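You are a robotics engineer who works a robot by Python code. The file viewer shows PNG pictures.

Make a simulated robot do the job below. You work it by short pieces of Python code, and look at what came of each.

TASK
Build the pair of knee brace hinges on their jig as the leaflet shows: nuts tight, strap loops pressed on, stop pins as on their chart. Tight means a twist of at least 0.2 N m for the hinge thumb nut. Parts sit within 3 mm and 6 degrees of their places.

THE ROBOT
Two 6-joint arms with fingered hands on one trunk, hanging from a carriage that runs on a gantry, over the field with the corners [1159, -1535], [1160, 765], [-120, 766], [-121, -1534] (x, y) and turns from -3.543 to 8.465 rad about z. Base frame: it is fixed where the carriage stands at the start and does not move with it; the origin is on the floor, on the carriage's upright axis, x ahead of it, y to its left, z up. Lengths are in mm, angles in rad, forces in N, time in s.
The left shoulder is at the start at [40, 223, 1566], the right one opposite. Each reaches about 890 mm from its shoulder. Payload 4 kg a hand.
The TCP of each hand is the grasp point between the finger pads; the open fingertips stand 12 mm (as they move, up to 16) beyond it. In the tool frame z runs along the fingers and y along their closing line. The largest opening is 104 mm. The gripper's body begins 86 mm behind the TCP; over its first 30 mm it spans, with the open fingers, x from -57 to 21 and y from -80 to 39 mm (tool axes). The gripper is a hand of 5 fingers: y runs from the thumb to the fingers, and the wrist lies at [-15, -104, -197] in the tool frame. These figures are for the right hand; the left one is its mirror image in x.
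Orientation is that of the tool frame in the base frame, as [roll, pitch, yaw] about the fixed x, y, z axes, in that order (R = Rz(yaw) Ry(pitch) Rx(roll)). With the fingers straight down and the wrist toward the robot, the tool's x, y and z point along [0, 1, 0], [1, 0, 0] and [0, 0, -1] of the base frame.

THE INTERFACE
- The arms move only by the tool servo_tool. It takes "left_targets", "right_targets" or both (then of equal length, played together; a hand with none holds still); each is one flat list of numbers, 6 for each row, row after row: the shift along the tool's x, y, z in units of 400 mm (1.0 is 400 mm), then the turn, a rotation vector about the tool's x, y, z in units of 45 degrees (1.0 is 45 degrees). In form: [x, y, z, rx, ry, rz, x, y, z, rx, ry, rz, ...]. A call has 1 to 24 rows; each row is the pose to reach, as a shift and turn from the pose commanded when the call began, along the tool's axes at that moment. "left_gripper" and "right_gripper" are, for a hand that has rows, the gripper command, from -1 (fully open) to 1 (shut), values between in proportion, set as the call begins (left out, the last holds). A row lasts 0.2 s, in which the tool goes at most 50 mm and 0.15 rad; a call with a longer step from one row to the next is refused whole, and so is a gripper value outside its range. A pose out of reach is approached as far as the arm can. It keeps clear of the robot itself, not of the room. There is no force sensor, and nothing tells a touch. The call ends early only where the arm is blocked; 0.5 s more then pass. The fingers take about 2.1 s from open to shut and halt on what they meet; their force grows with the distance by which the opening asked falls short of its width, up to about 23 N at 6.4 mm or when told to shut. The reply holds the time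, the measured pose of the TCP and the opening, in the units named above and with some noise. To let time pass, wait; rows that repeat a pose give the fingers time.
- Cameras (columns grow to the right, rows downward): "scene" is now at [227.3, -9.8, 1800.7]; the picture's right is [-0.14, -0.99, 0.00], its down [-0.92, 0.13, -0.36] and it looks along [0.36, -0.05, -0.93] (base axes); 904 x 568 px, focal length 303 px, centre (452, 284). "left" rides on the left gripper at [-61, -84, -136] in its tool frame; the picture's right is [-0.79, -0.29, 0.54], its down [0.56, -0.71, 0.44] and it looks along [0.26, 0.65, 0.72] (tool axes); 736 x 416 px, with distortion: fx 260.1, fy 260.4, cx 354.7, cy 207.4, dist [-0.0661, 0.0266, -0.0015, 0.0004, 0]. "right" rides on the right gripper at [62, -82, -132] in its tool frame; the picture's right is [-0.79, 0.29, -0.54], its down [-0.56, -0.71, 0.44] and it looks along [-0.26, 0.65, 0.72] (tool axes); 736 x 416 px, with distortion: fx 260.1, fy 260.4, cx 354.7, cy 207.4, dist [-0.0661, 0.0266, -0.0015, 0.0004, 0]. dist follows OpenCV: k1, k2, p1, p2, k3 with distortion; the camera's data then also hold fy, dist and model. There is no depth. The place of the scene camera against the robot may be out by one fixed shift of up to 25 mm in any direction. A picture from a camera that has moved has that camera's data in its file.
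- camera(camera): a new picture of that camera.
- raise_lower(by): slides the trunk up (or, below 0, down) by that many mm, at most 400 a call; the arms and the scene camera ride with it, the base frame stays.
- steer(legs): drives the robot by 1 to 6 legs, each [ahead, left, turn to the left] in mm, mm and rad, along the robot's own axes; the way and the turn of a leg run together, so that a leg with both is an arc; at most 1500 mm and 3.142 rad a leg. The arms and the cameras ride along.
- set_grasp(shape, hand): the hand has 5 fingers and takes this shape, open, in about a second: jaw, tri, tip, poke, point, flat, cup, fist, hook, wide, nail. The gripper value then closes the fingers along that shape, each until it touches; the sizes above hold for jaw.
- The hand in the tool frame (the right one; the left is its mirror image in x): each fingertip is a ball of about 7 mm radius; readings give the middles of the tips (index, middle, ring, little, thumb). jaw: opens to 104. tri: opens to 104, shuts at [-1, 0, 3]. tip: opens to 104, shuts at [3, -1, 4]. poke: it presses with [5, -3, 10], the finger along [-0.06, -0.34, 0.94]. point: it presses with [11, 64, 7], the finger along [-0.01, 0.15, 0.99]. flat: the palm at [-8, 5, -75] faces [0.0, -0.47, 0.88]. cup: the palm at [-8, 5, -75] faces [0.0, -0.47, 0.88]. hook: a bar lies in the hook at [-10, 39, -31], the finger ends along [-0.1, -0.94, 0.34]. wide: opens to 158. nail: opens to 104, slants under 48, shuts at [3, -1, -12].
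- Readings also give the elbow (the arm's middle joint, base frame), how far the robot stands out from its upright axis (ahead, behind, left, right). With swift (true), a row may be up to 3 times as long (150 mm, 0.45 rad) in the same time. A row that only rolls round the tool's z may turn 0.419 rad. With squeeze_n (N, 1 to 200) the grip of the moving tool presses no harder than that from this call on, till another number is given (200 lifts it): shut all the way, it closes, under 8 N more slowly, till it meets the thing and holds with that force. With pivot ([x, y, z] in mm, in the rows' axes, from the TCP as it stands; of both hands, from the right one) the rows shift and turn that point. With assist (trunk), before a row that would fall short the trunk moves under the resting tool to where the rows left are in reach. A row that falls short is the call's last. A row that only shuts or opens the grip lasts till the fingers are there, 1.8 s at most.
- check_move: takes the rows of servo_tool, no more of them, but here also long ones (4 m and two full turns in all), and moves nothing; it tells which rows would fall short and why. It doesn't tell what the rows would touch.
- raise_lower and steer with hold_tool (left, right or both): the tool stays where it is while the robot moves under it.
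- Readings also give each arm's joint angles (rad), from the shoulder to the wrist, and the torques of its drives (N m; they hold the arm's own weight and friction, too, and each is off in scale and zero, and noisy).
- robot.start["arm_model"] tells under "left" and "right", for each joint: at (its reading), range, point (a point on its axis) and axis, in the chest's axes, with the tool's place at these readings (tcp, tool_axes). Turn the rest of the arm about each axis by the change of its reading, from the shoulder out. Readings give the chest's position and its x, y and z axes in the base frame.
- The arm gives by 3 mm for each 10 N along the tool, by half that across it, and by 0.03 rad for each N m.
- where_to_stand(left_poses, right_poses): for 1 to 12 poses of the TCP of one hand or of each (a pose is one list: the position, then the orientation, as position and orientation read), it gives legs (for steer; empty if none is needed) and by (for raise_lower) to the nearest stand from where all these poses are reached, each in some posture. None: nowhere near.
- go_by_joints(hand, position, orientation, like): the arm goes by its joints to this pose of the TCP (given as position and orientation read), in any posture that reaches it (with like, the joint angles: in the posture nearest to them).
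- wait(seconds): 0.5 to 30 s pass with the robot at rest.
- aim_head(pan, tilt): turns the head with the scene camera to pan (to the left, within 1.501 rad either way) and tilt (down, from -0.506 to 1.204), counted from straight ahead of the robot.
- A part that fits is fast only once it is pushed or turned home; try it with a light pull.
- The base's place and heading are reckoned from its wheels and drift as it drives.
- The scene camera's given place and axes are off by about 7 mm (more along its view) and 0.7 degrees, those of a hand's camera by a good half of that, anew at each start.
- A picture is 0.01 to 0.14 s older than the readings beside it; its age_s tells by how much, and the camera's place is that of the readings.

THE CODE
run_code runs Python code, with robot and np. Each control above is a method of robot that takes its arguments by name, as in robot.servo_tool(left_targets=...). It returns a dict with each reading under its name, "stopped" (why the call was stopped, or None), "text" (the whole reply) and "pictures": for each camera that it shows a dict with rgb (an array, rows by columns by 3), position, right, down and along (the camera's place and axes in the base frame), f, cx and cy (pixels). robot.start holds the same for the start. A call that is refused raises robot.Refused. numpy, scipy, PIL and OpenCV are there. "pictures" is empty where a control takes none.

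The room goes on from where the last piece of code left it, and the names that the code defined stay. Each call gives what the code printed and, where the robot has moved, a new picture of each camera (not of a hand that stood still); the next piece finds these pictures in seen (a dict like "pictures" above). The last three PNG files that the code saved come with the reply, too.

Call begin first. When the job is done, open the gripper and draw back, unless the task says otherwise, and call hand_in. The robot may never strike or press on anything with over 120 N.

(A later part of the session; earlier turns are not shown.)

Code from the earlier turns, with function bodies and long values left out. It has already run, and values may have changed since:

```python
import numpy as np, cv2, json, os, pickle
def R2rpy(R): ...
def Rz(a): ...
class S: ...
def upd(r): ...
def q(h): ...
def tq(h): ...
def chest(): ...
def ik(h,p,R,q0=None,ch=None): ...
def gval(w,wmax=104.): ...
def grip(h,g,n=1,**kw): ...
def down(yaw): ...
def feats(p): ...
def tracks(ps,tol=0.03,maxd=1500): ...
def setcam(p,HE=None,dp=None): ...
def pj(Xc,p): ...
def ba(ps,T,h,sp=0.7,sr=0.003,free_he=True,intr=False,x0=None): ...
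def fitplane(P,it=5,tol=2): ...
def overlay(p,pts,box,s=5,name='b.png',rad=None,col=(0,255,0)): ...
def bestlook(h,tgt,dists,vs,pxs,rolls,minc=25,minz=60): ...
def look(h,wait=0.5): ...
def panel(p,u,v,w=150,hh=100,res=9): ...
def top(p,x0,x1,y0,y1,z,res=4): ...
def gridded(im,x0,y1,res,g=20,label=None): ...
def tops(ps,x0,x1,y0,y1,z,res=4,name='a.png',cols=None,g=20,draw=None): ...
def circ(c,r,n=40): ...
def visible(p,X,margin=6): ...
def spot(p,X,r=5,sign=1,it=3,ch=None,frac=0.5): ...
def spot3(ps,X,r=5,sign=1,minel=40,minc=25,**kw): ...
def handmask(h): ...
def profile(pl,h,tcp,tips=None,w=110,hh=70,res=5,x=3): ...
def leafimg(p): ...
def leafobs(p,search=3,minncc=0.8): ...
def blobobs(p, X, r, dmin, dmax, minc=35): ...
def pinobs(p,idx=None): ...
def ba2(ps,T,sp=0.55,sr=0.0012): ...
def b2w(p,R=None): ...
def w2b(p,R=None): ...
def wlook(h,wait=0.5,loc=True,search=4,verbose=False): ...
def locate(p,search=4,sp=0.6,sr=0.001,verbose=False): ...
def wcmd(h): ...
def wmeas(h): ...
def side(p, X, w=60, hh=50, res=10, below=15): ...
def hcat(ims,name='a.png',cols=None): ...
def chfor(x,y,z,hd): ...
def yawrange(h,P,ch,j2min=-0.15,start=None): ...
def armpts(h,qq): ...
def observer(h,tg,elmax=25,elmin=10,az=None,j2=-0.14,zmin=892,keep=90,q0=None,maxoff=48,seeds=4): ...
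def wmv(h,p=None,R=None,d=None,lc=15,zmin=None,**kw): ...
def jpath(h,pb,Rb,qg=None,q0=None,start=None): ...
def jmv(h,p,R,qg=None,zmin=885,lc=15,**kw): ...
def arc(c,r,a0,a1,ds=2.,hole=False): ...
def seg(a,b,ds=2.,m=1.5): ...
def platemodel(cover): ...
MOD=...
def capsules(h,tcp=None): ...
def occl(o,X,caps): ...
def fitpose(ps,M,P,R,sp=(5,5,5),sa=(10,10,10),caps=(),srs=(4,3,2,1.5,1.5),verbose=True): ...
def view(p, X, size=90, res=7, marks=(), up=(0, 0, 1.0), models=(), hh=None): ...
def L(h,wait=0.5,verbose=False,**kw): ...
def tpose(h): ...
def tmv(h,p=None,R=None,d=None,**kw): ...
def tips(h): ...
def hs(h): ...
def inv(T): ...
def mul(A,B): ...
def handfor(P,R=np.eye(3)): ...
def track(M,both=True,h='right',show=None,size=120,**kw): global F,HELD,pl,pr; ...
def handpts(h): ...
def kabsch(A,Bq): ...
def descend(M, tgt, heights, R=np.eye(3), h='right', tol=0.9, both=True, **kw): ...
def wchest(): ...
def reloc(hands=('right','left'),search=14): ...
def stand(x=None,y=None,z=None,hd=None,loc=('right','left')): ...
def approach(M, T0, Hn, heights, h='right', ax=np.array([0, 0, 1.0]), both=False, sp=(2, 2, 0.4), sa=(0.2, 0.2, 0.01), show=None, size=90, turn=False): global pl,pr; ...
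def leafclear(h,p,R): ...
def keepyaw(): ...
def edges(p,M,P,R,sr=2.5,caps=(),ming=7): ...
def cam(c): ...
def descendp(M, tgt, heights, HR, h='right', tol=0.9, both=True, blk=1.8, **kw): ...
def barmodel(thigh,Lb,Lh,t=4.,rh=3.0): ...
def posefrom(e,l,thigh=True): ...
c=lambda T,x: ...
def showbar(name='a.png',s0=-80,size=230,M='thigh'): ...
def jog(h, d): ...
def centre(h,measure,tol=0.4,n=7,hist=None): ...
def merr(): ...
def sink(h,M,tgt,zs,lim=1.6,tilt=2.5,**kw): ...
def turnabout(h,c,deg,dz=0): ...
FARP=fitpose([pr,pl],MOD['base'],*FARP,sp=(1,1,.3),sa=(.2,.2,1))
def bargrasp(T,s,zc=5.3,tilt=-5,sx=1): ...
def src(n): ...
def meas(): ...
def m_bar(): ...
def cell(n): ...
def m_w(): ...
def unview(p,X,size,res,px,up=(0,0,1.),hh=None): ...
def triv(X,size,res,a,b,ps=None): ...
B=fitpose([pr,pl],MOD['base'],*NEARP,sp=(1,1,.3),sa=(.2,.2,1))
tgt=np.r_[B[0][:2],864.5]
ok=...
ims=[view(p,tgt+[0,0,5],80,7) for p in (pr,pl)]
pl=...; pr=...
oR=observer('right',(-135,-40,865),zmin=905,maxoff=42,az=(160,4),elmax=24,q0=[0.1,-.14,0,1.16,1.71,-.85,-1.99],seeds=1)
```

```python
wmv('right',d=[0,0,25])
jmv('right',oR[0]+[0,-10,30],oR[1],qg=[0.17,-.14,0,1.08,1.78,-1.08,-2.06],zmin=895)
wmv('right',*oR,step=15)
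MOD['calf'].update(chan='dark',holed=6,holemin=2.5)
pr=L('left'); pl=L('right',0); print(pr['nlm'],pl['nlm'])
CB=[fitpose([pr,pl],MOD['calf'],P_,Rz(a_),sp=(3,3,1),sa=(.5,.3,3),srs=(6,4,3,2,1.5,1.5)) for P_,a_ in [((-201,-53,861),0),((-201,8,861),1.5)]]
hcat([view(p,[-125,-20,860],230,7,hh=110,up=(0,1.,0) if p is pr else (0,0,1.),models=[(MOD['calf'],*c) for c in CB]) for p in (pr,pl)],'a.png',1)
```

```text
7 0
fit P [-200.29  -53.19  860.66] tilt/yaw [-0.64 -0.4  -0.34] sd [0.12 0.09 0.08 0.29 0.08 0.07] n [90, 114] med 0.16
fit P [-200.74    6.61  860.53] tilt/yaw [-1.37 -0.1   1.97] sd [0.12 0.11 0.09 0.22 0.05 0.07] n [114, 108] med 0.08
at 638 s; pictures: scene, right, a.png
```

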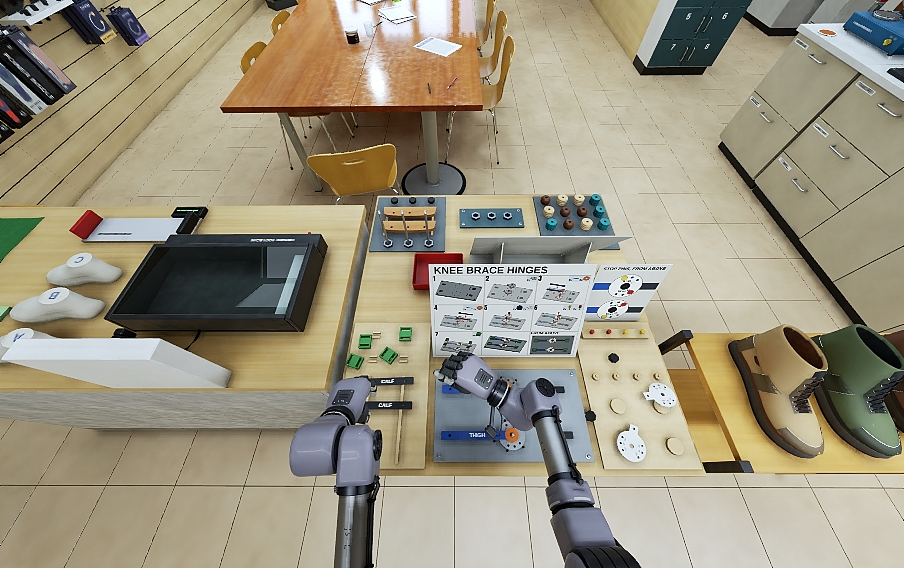

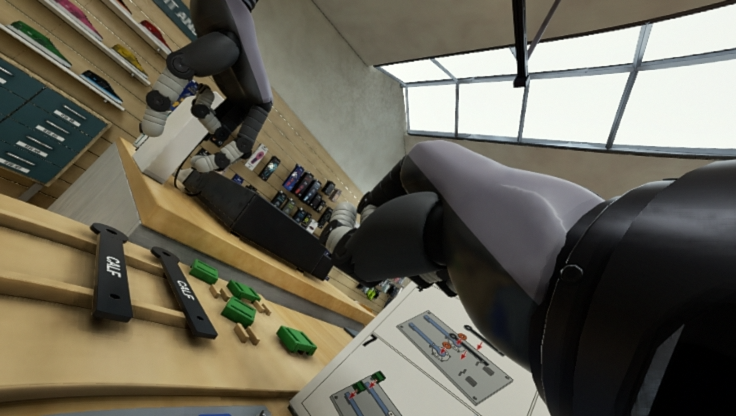

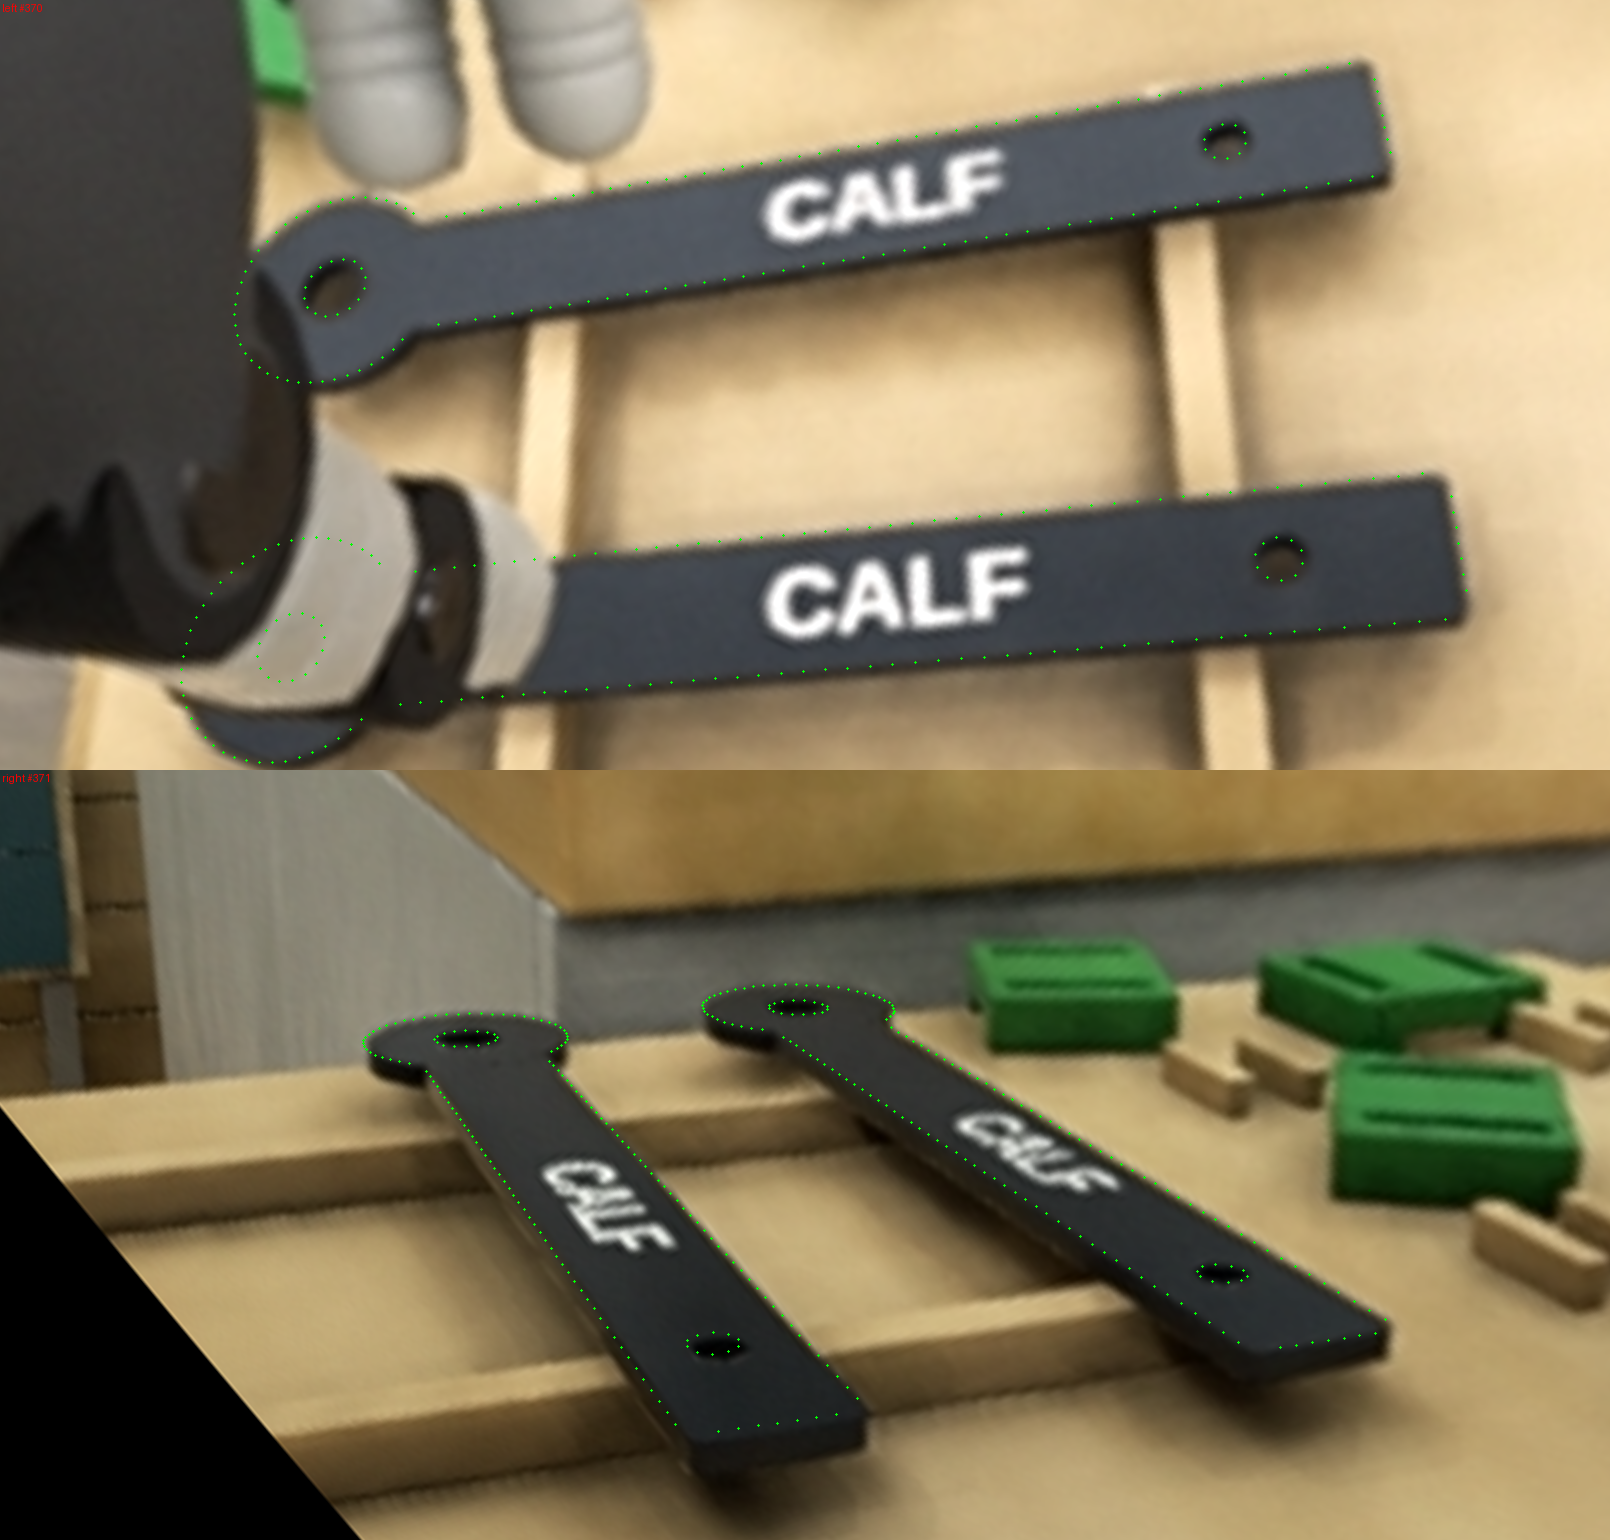

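```python
T0=(CB[0][0]+[0,0,0.3],Rz(-0.3))
Hn=bargrasp(T0,70)
print(Hn[0])
T=approach(MOD['calf'],T0,Hn,[40,20,8],h='left',both=True,sp=(2,2,.6),sa=(.3,.2,1.5),turn=False)
F=T; showbar('a.png',s0=70,size=200,M='calf')
hcat([profile(pl,'left',pr['tw'],tips('left'),res=9,x=-3)],'b.png')
```

```text
[71.   -1.63  3.31]
  z 40 part [-200.2   -52.95  860.57] [-0.3  -0.15 -0.19] in hand [70.49 -5.13 43.99] err [-0.51 -3.51  0.68] off [-2.02 -1.36  1.29] lm 5 tq [5.25 7.92 0.86]
  z 20 part [-200.3   -53.09  860.64] [ 0.1  -0.11 -0.44] in hand [70.98 -4.37 20.98] err [-0.02 -2.75 -2.33] off [-2.17 -0.28 -0.66] lm 0 tq [5.67 7.85 0.75]
  z 8 part [-201.24  -52.61  860.32] [-0.03 -0.03 -0.64] in hand [72.01 -2.2  10.56] err [ 1.01 -0.57 -0.75] off [-2.02  0.24 -2.27] lm 0 tq [5.83 8.2  0.79]
at 642 s; pictures: scene, left, a.png, b.png
```

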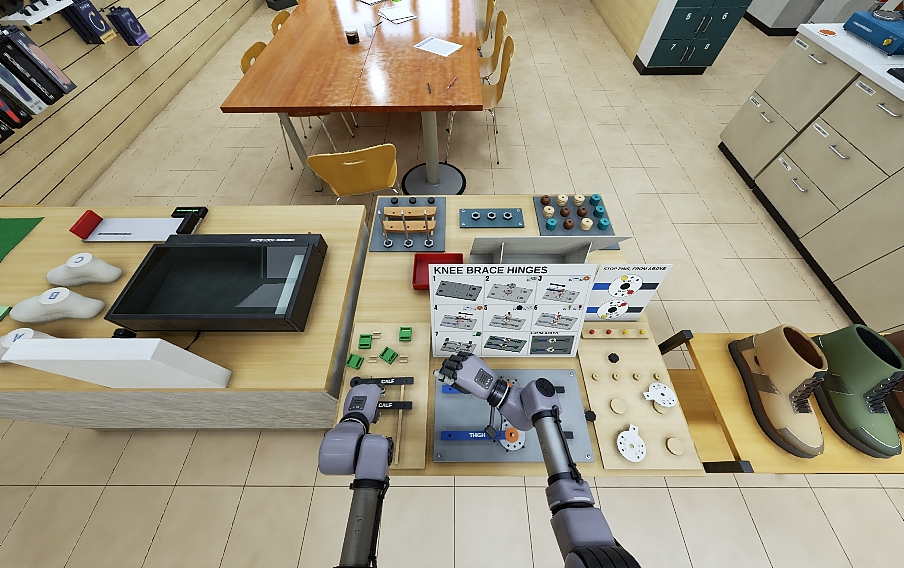

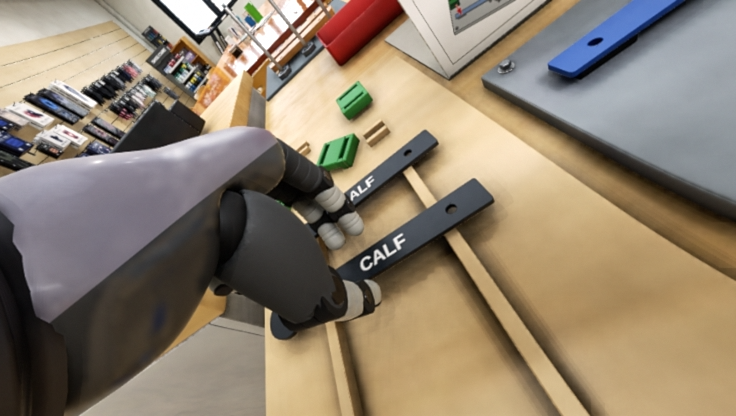

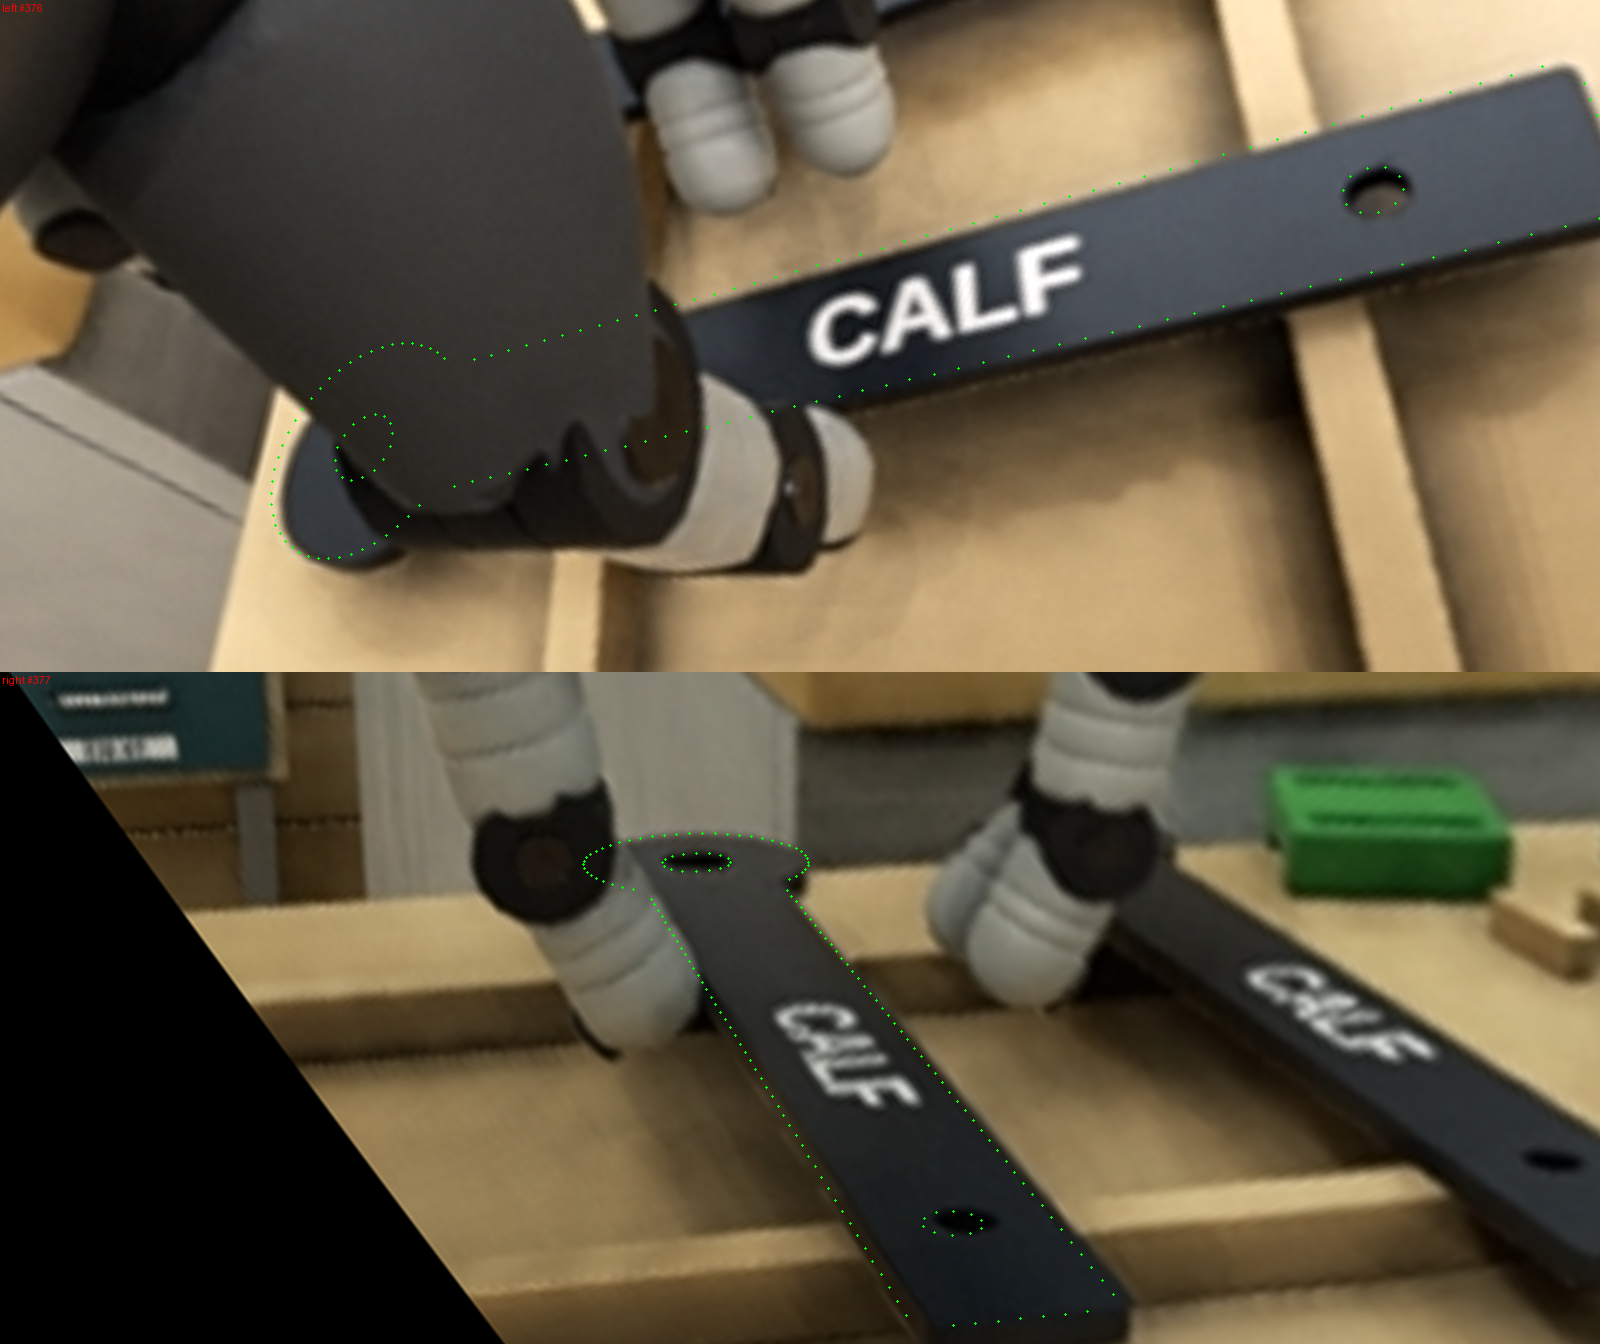

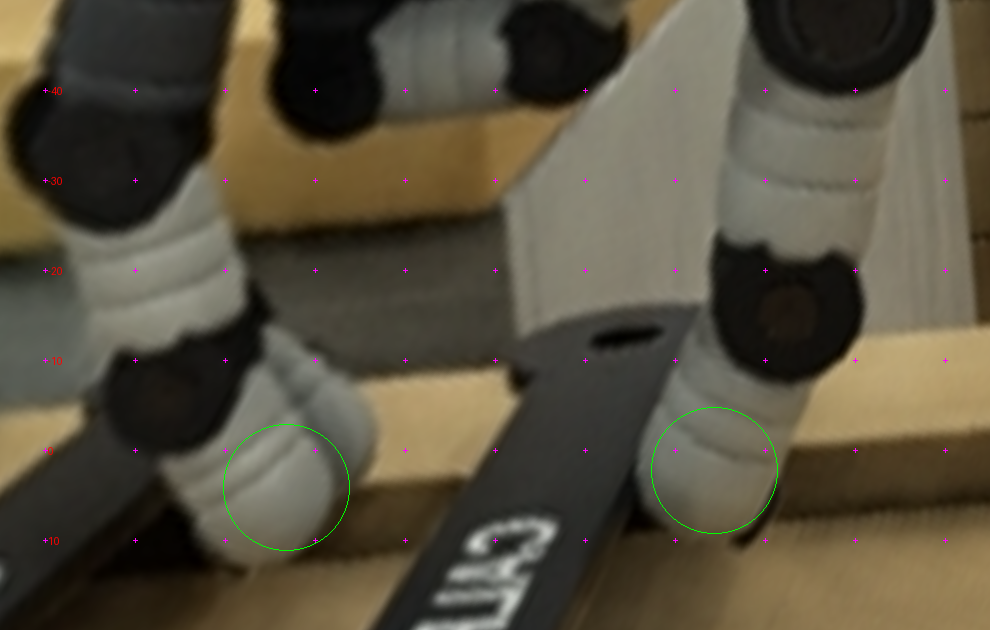

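```python
def own(M,T,p,sp=(3,3,3),sa=(.4,.4,2)):
    T1=fitpose([p],M,*T,sp=sp,sa=sa); rel=mul(inv(p['tw']),T1); return T1,rel
def bargap(rel,s): return rel[0]+rel[1]@[s,0,-2]
T1,rel=own(MOD['calf'],T,pr); print('own',bargap(rel,70),np.degrees(R2rpy(rel[1])))
T2=fitpose([pl],MOD['calf'],*T,sp=(3,3,3),sa=(.4,.4,2)); print('other',bargap(mul(inv(pr['tw']),T2),70))
print(pr['tw'][0],wmeas('left')[0],wcmd('left')[0])
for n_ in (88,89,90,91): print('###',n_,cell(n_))
```

```text
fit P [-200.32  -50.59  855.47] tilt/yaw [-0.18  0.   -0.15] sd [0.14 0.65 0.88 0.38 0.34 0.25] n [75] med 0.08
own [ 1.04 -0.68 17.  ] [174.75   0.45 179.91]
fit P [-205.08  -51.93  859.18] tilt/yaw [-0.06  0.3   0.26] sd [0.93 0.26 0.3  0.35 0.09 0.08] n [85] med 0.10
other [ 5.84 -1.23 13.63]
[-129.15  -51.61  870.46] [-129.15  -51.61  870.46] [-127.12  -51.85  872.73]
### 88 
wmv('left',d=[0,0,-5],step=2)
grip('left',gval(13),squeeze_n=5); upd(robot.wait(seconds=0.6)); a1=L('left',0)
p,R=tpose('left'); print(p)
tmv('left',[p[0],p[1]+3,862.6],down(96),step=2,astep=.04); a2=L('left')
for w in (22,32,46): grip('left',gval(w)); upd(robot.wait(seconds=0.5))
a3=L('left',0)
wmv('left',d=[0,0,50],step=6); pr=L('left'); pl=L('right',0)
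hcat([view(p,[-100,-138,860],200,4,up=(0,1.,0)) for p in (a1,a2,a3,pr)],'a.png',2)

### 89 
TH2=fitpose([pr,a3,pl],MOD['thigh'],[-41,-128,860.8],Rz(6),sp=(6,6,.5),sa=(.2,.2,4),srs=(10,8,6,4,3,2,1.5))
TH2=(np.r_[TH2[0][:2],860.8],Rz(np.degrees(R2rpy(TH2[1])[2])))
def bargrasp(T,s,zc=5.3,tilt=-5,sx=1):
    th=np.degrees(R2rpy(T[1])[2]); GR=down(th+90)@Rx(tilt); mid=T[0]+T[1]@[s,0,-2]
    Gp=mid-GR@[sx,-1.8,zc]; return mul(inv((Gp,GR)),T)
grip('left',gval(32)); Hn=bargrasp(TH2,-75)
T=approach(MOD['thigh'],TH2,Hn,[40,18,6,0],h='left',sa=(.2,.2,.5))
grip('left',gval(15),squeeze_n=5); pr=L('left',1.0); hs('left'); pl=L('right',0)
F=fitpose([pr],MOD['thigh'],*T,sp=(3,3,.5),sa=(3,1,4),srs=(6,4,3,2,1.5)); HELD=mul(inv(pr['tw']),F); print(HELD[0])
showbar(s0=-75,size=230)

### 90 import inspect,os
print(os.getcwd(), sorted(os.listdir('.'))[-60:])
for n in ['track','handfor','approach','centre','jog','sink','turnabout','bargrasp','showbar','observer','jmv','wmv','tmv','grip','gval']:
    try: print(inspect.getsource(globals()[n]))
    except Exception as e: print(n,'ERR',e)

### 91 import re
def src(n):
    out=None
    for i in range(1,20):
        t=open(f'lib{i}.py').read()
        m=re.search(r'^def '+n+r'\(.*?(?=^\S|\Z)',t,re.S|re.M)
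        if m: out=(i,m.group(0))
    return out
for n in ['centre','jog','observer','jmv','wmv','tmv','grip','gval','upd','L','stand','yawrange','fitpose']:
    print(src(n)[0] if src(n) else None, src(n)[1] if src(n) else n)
at 642 s; pictures: none, as the robot has not moved
```

```python
wmv('left',d=[0,0,-7.2],step=2.5); pr=L('left'); pl=L('right',0)
T=fitpose([pr,pl],MOD['calf'],*T,sp=(2,2,1),sa=(.3,.2,1.5)); rel=mul(inv(pr['tw']),T); g_=bargap(rel,70); print(g_)
if abs(g_[2]-5.3)>1.0:
    wmv('left',d=[0,0,5.3-g_[2]],step=2.5); pr=L('left'); pl=L('right',0)
    T=fitpose([pr,pl],MOD['calf'],*T,sp=(2,2,1),sa=(.3,.2,1.5)); rel=mul(inv(pr['tw']),T); g_=bargap(rel,70); print(g_)
i1=profile(pl,'left',pr['tw'],tips('left'),res=8,x=-3)
grip('left',gval(15),squeeze_n=5); upd(robot.wait(seconds=0.5)); HELD=rel
track(MOD['calf'],h='left',sa=(4,1,2)); hs('left'); print(bargap(HELD,70))
hcat([i1,profile(pl,'left',pr['tw'],tips('left'),res=8,x=-3)],'b.png')
showbar('a.png',s0=70,size=200,M='calf')
```

```text
fit P [-199.83  -53.67  860.42] tilt/yaw [-0.33  0.59 -0.23] sd [0.12 0.18 0.1  0.27 0.16 0.16] n [68, 42] med 0.37
[ 2.65 -1.69  5.85]
fit P [-200.52  -52.74  861.  ] tilt/yaw [-3.41 -0.03 -0.33] sd [0.08 0.22 0.16 0.53 0.09 0.12] n [54, 29] med 0.24
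   held [73.35 -0.38  3.23] off [-0.02 -1.06 -1.87] lm [0, 0] w 17.0 tq [ 5.85 -0.74  7.77 -0.69  0.77 -0.11]
left t 645.5 meas-cmd [-0.02 -1.06 -1.87] [ 0.03  0.17 -0.  ] w 17.0 tq [ 5.85 -0.74  7.77 -0.69  0.77 -0.11] tips [[-6.9, 15.0, 3.8], [9.5, 14.5, 4.4], [0.3, -16.9, 2.7]]
[ 3.34 -0.77  4.6 ]
at 646 s; pictures: scene, left, b.png, a.png
```

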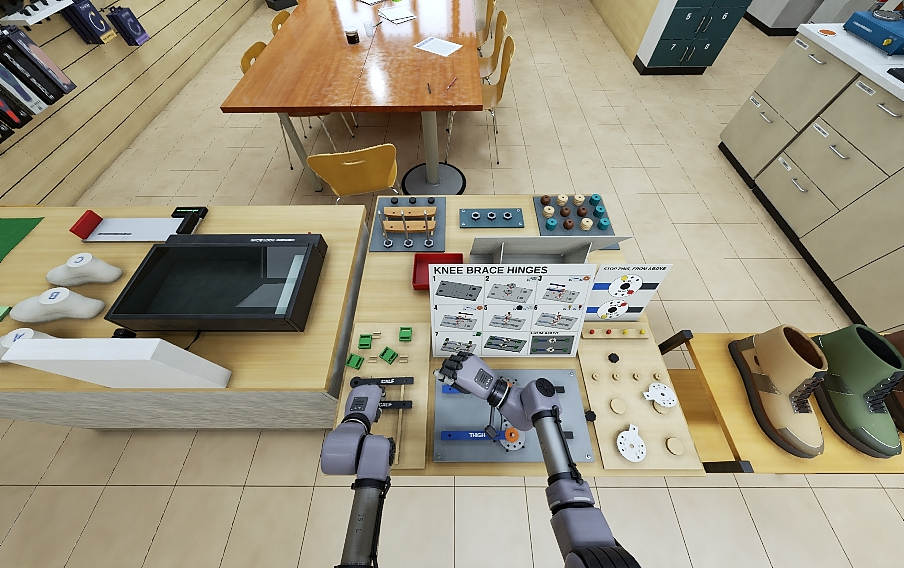

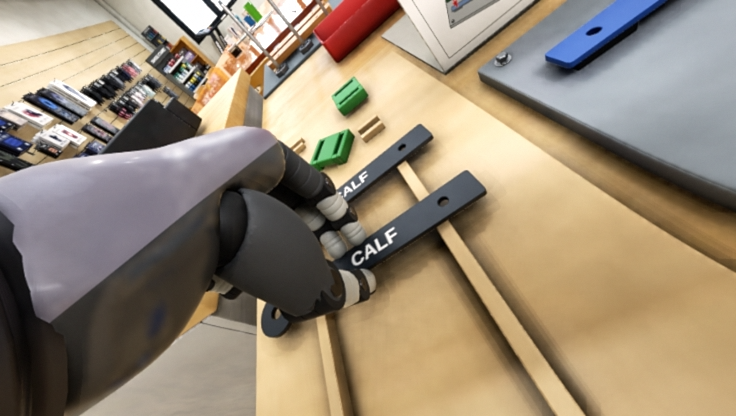

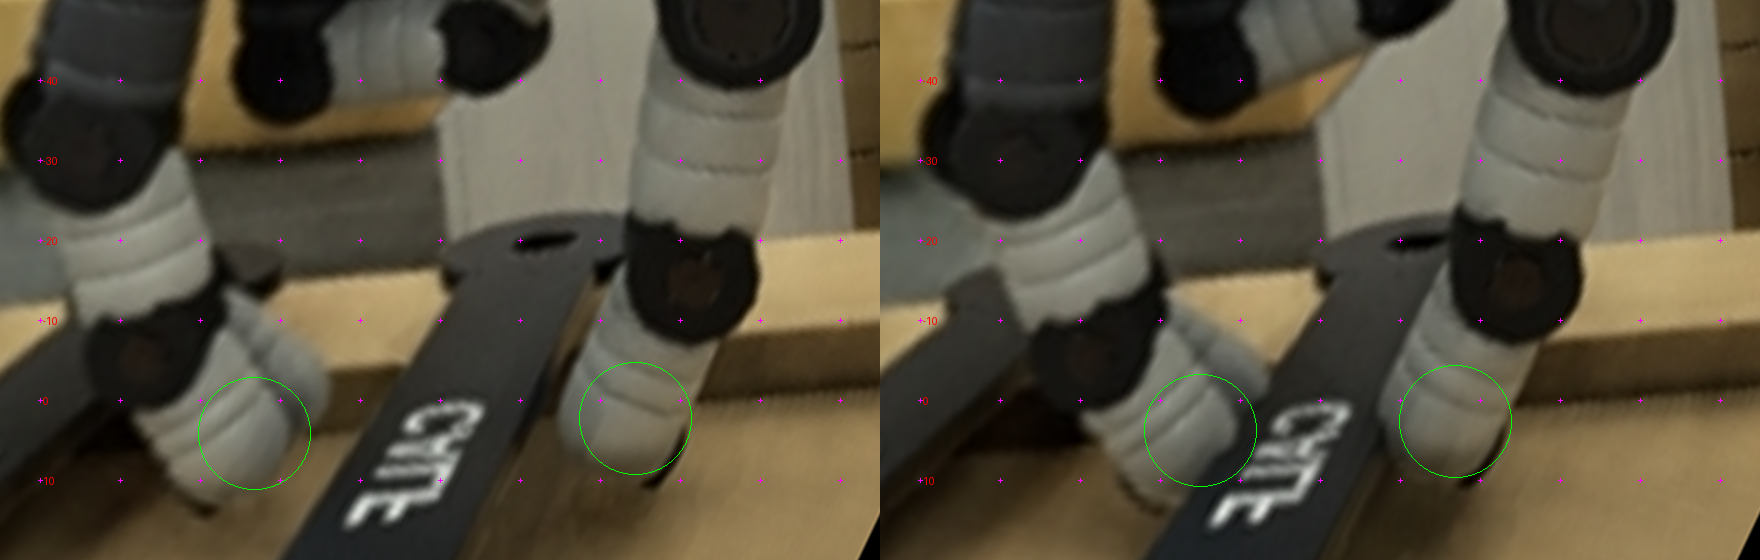

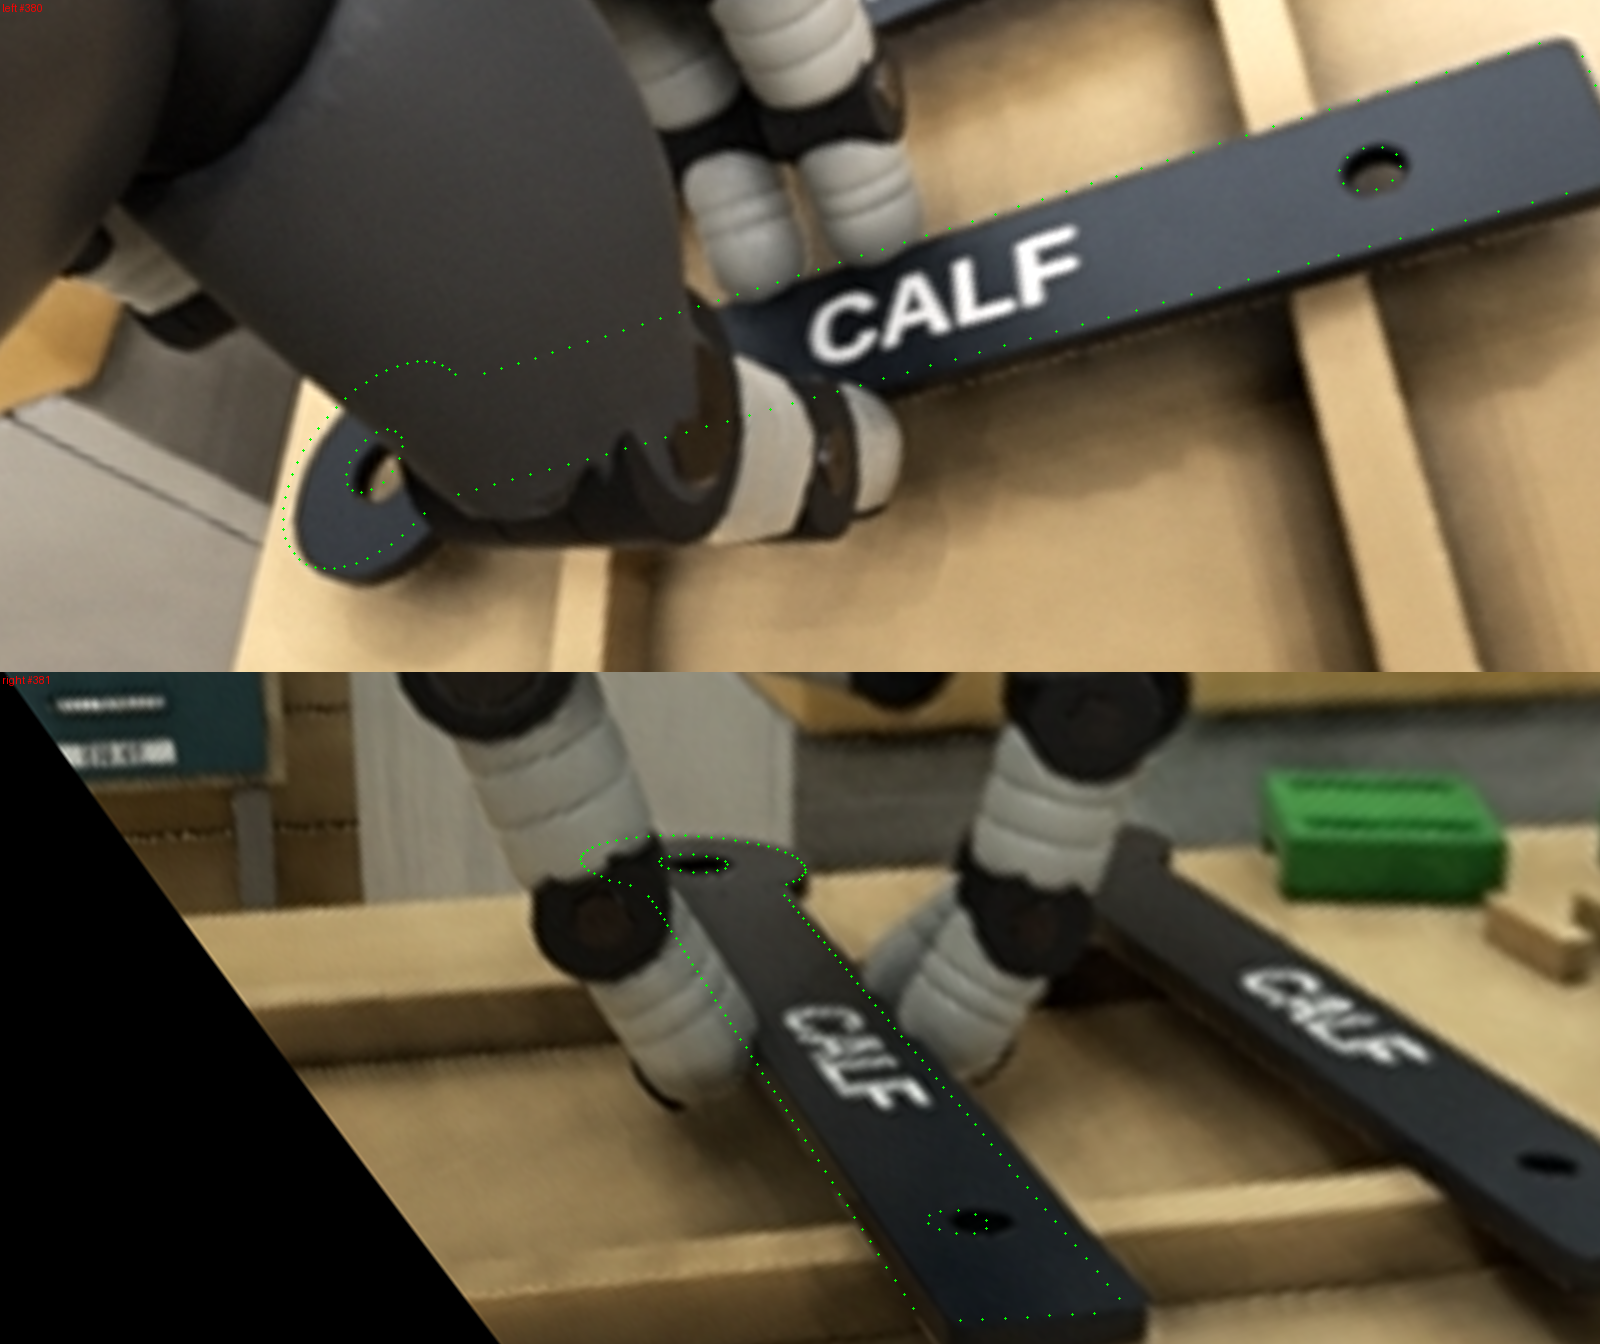

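```python
wmv('left',d=[0,0,10],step=2); wmv('left',d=[0,0,42],step=8); a1=L('left'); hs('left')
p_,R_=wcmd('right'); print(leafclear('right',p_+[200,0,0],R_),leafclear('right',p_+[380,0,0],R_))
stand(478,-470,1490)
tgt=np.r_[FARP[0][:2],868.6]
print(ik('left',*w2b(*handfor(tgt))),ik('left',*w2b(*handfor(tgt+[0,-112,0]))))
oR=observer('right',(250,-13,872),zmin=900,maxoff=42,az=(172,3),elmax=22,q0=q('right'),seeds=1)
track(MOD['calf'],h='left',sp=(3,3,3),sa=(4,3,3),srs=(6,4,3,2,1.5,1.5)); showbar('a.png',s0=70,size=200,M='calf')
```

```text
left t 649.1 meas-cmd [-1.92 -1.16 -1.47] [ 0.03  0.17 -0.  ] w 17.5 tq [ 5.76 -0.19  7.84 -0.66  0.86 -0.04] tips [[-6.9, 15.0, 3.8], [9.5, 14.5, 4.4], [-0.1, -16.4, 2.8]]
72.01221871148192 80.30795271892828
stand [ 476.67 -469.58 1488.16] hd 89.76
  reloc right n 55 med 0.07 dp [ 0.04 -0.81  1.74] [ 0.   -0.02 -0.06]
  reloc left n 57 med 0.04 dp [-0.51 -0.51  0.76] [ 0.04 -0.04 -0.12]
  WB yaw -0.09 shift at the jig [-0.36 -0.09  0.01] chest [ 475.73 -470.48 1489.41]
(array([-0.12, -0.21,  0.  ,  1.44, -0.28, -0.53,  0.07]), 1.929953898500114e-13) (array([-0.43, -0.27,  0.  ,  1.69, -0.23, -0.47, -0.05]), 5.090562201548765e-13)
observer right p [402.04  64.34 973.57] d 290 px 116 195 el 16 az 169 cost 215 zmin 900 x range 374.0 697.0 q [ 0.35 -0.14  0.    0.85  1.77 -1.1  -2.37]
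fit P [172.41 -58.53 917.37] tilt/yaw [-1.36  1.05  2.59] sd [0.14 0.34 0.26 0.34 0.1  0.15] n [57, 71] med 0.36
   held [72.25 -5.52 -0.08] off [-0.32 -0.   -0.39] lm [56, 55] w 17.0 tq [ 5.96 -0.54  8.27 -0.69  0.83  0.01]
at 654 s; pictures: scene, right, left, a.png
```

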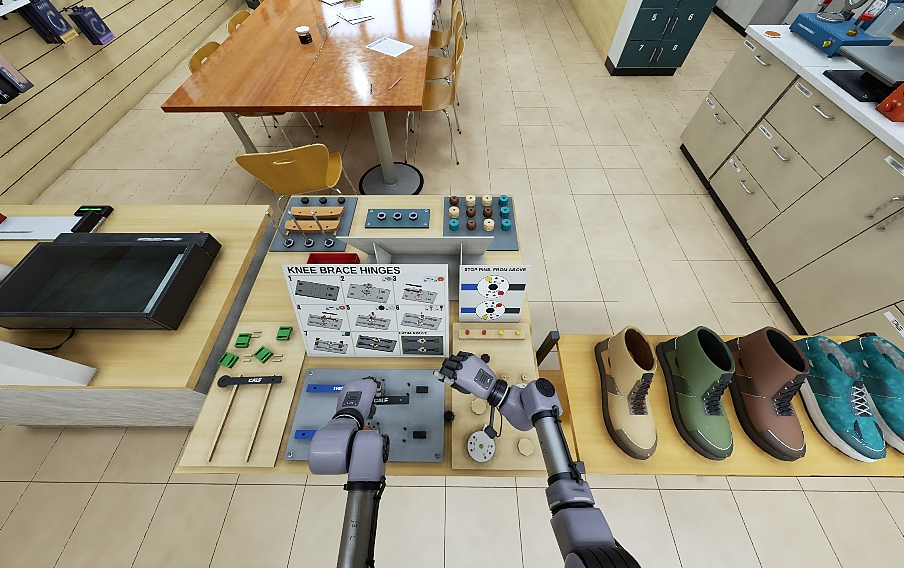

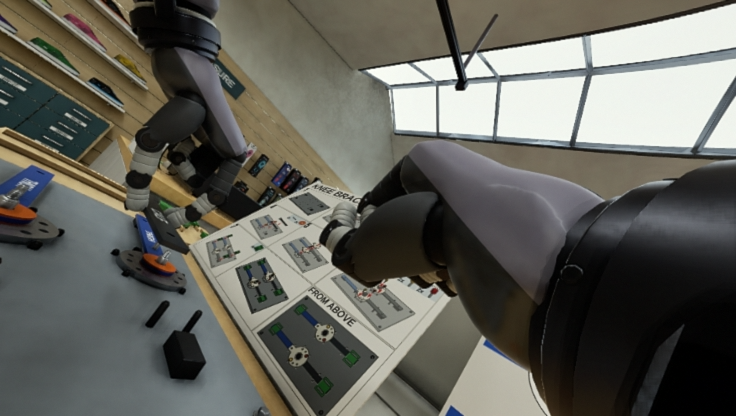

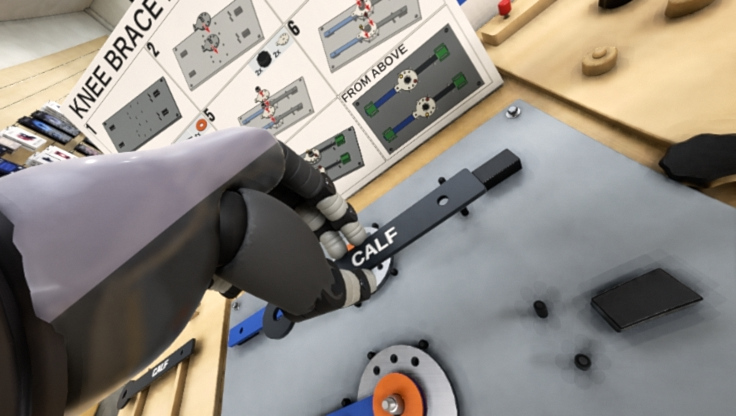

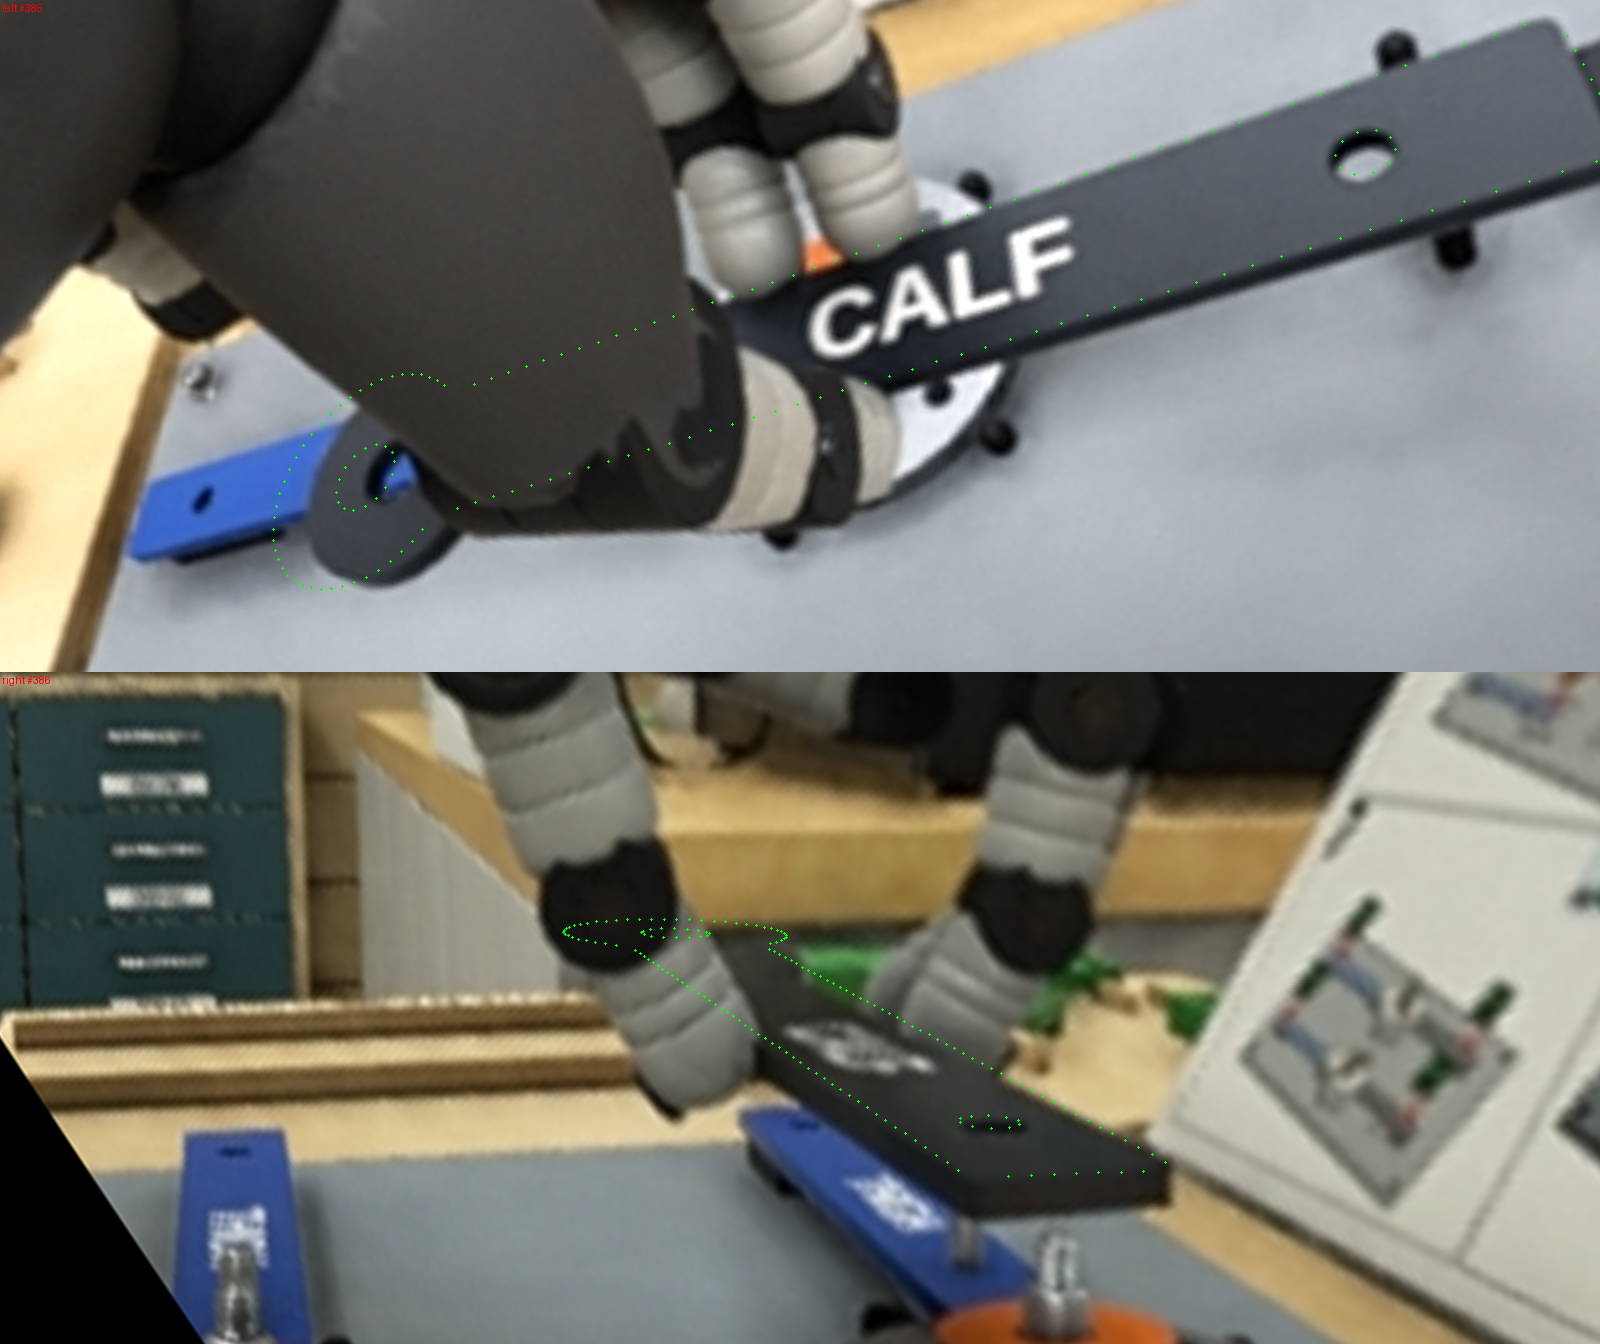

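```python
s_=src('edges')[1].replace("    cv2.fillPoly(m,","    if 'poly' in p: poly=p['poly']\n    cv2.fillPoly(m,")
exec(s_); open('lib20.py','w').write(s_)
POLY={'barL':[(0,160),(250,115),(280,135),(335,175),(360,210),(368,240),(360,250),(342,262),(346,267),(372,267),(380,290),(360,310),(320,322),(294,325),(277,309),(262,298),(235,302),(215,294),(100,416),(0,416)]}
S.poly=None
def track(M,both=True,h='right',show=None,size=120,verbose=True,**kw):
    global HELD,F,pr,pl
    o='left' if h=='right' else 'right'
    pr=L(h); ps=[pr]
    if S.poly: pr['poly']=POLY[S.poly]; pr['caps']=[]
    if both: pl=L(o,0); ps.append(pl)
    a=dict(sp=(2,2,2),sa=(4,4,4),srs=(4,3,2,1.5,1.5)); a.update(kw)
    F=fitpose(ps,M,*mul(pr['tw'],HELD),verbose=verbose,**a); HELD=mul(inv(pr['tw']),F)
    if verbose: print('   held',HELD[0],'off',S.off[h][0],'lm',[p['nlm'] for p in ps],'w',S.r[h+'_width'],'tq',tq(h)[[0,1,3,4,5,6]])
    if show: hcat([view(p,F[0]+[0,0,3],size,840/size,models=[(M,*F)]) for p in ps],show)
    return F
S.poly='barL'; HELD=rel
pr['poly']=POLY['barL']; pr['caps']=[]
F=fitpose([pr,pl],MOD['calf'],*mul(pr['tw'],HELD),sp=(3,3,3),sa=(4,3,3),srs=(5,4,3,2,1.5,1.5)); HELD=mul(inv(pr['tw']),F); print(HELD[0],bargap(HELD,70))
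showbar('a.png',s0=70,size=200,M='calf')
cb_,Cb_=chest()
for dx in (0,30,50,70):
    for dy in (0,-40):
        ch_=(cb_+[dx,dy,0],Cb_); print(dx,dy,[ik('left',*w2b(*handfor(tgt+[0,y_,0])),ch=ch_)[0][[1,3,5]] for y_ in (0,-112)])
```

```text
fit P [172.54 -54.92 912.48] tilt/yaw [-0.65 -0.84  1.22] sd [0.13 0.11 0.12 0.22 0.05 0.05] n [79, 72] med 0.12
[72.08 -2.36  5.12] [ 2.06 -1.14  5.75]
0 0 [array([-0.21,  1.45, -0.61]), array([-0.27,  1.71, -0.55])]
0 -40 [array([-0.19,  1.33, -0.6 ]), array([-0.25,  1.63, -0.58])]
30 0 [array([-0.14,  1.47, -0.62]), array([-0.18,  1.73, -0.57])]
30 -40 [array([-0.13,  1.35, -0.62]), array([-0.16,  1.65, -0.6 ])]
50 0 [array([-0.09,  1.48, -0.63]), array([-0.11,  1.74, -0.58])]
50 -40 [array([-0.08,  1.36, -0.63]), array([-0.11,  1.66, -0.61])]
70 0 [array([-0.04,  1.49, -0.64]), array([-0.05,  1.74, -0.58])]
70 -40 [array([-0.04,  1.36, -0.63]), array([-0.05,  1.66, -0.61])]
at 654 s; pictures: a.png
```

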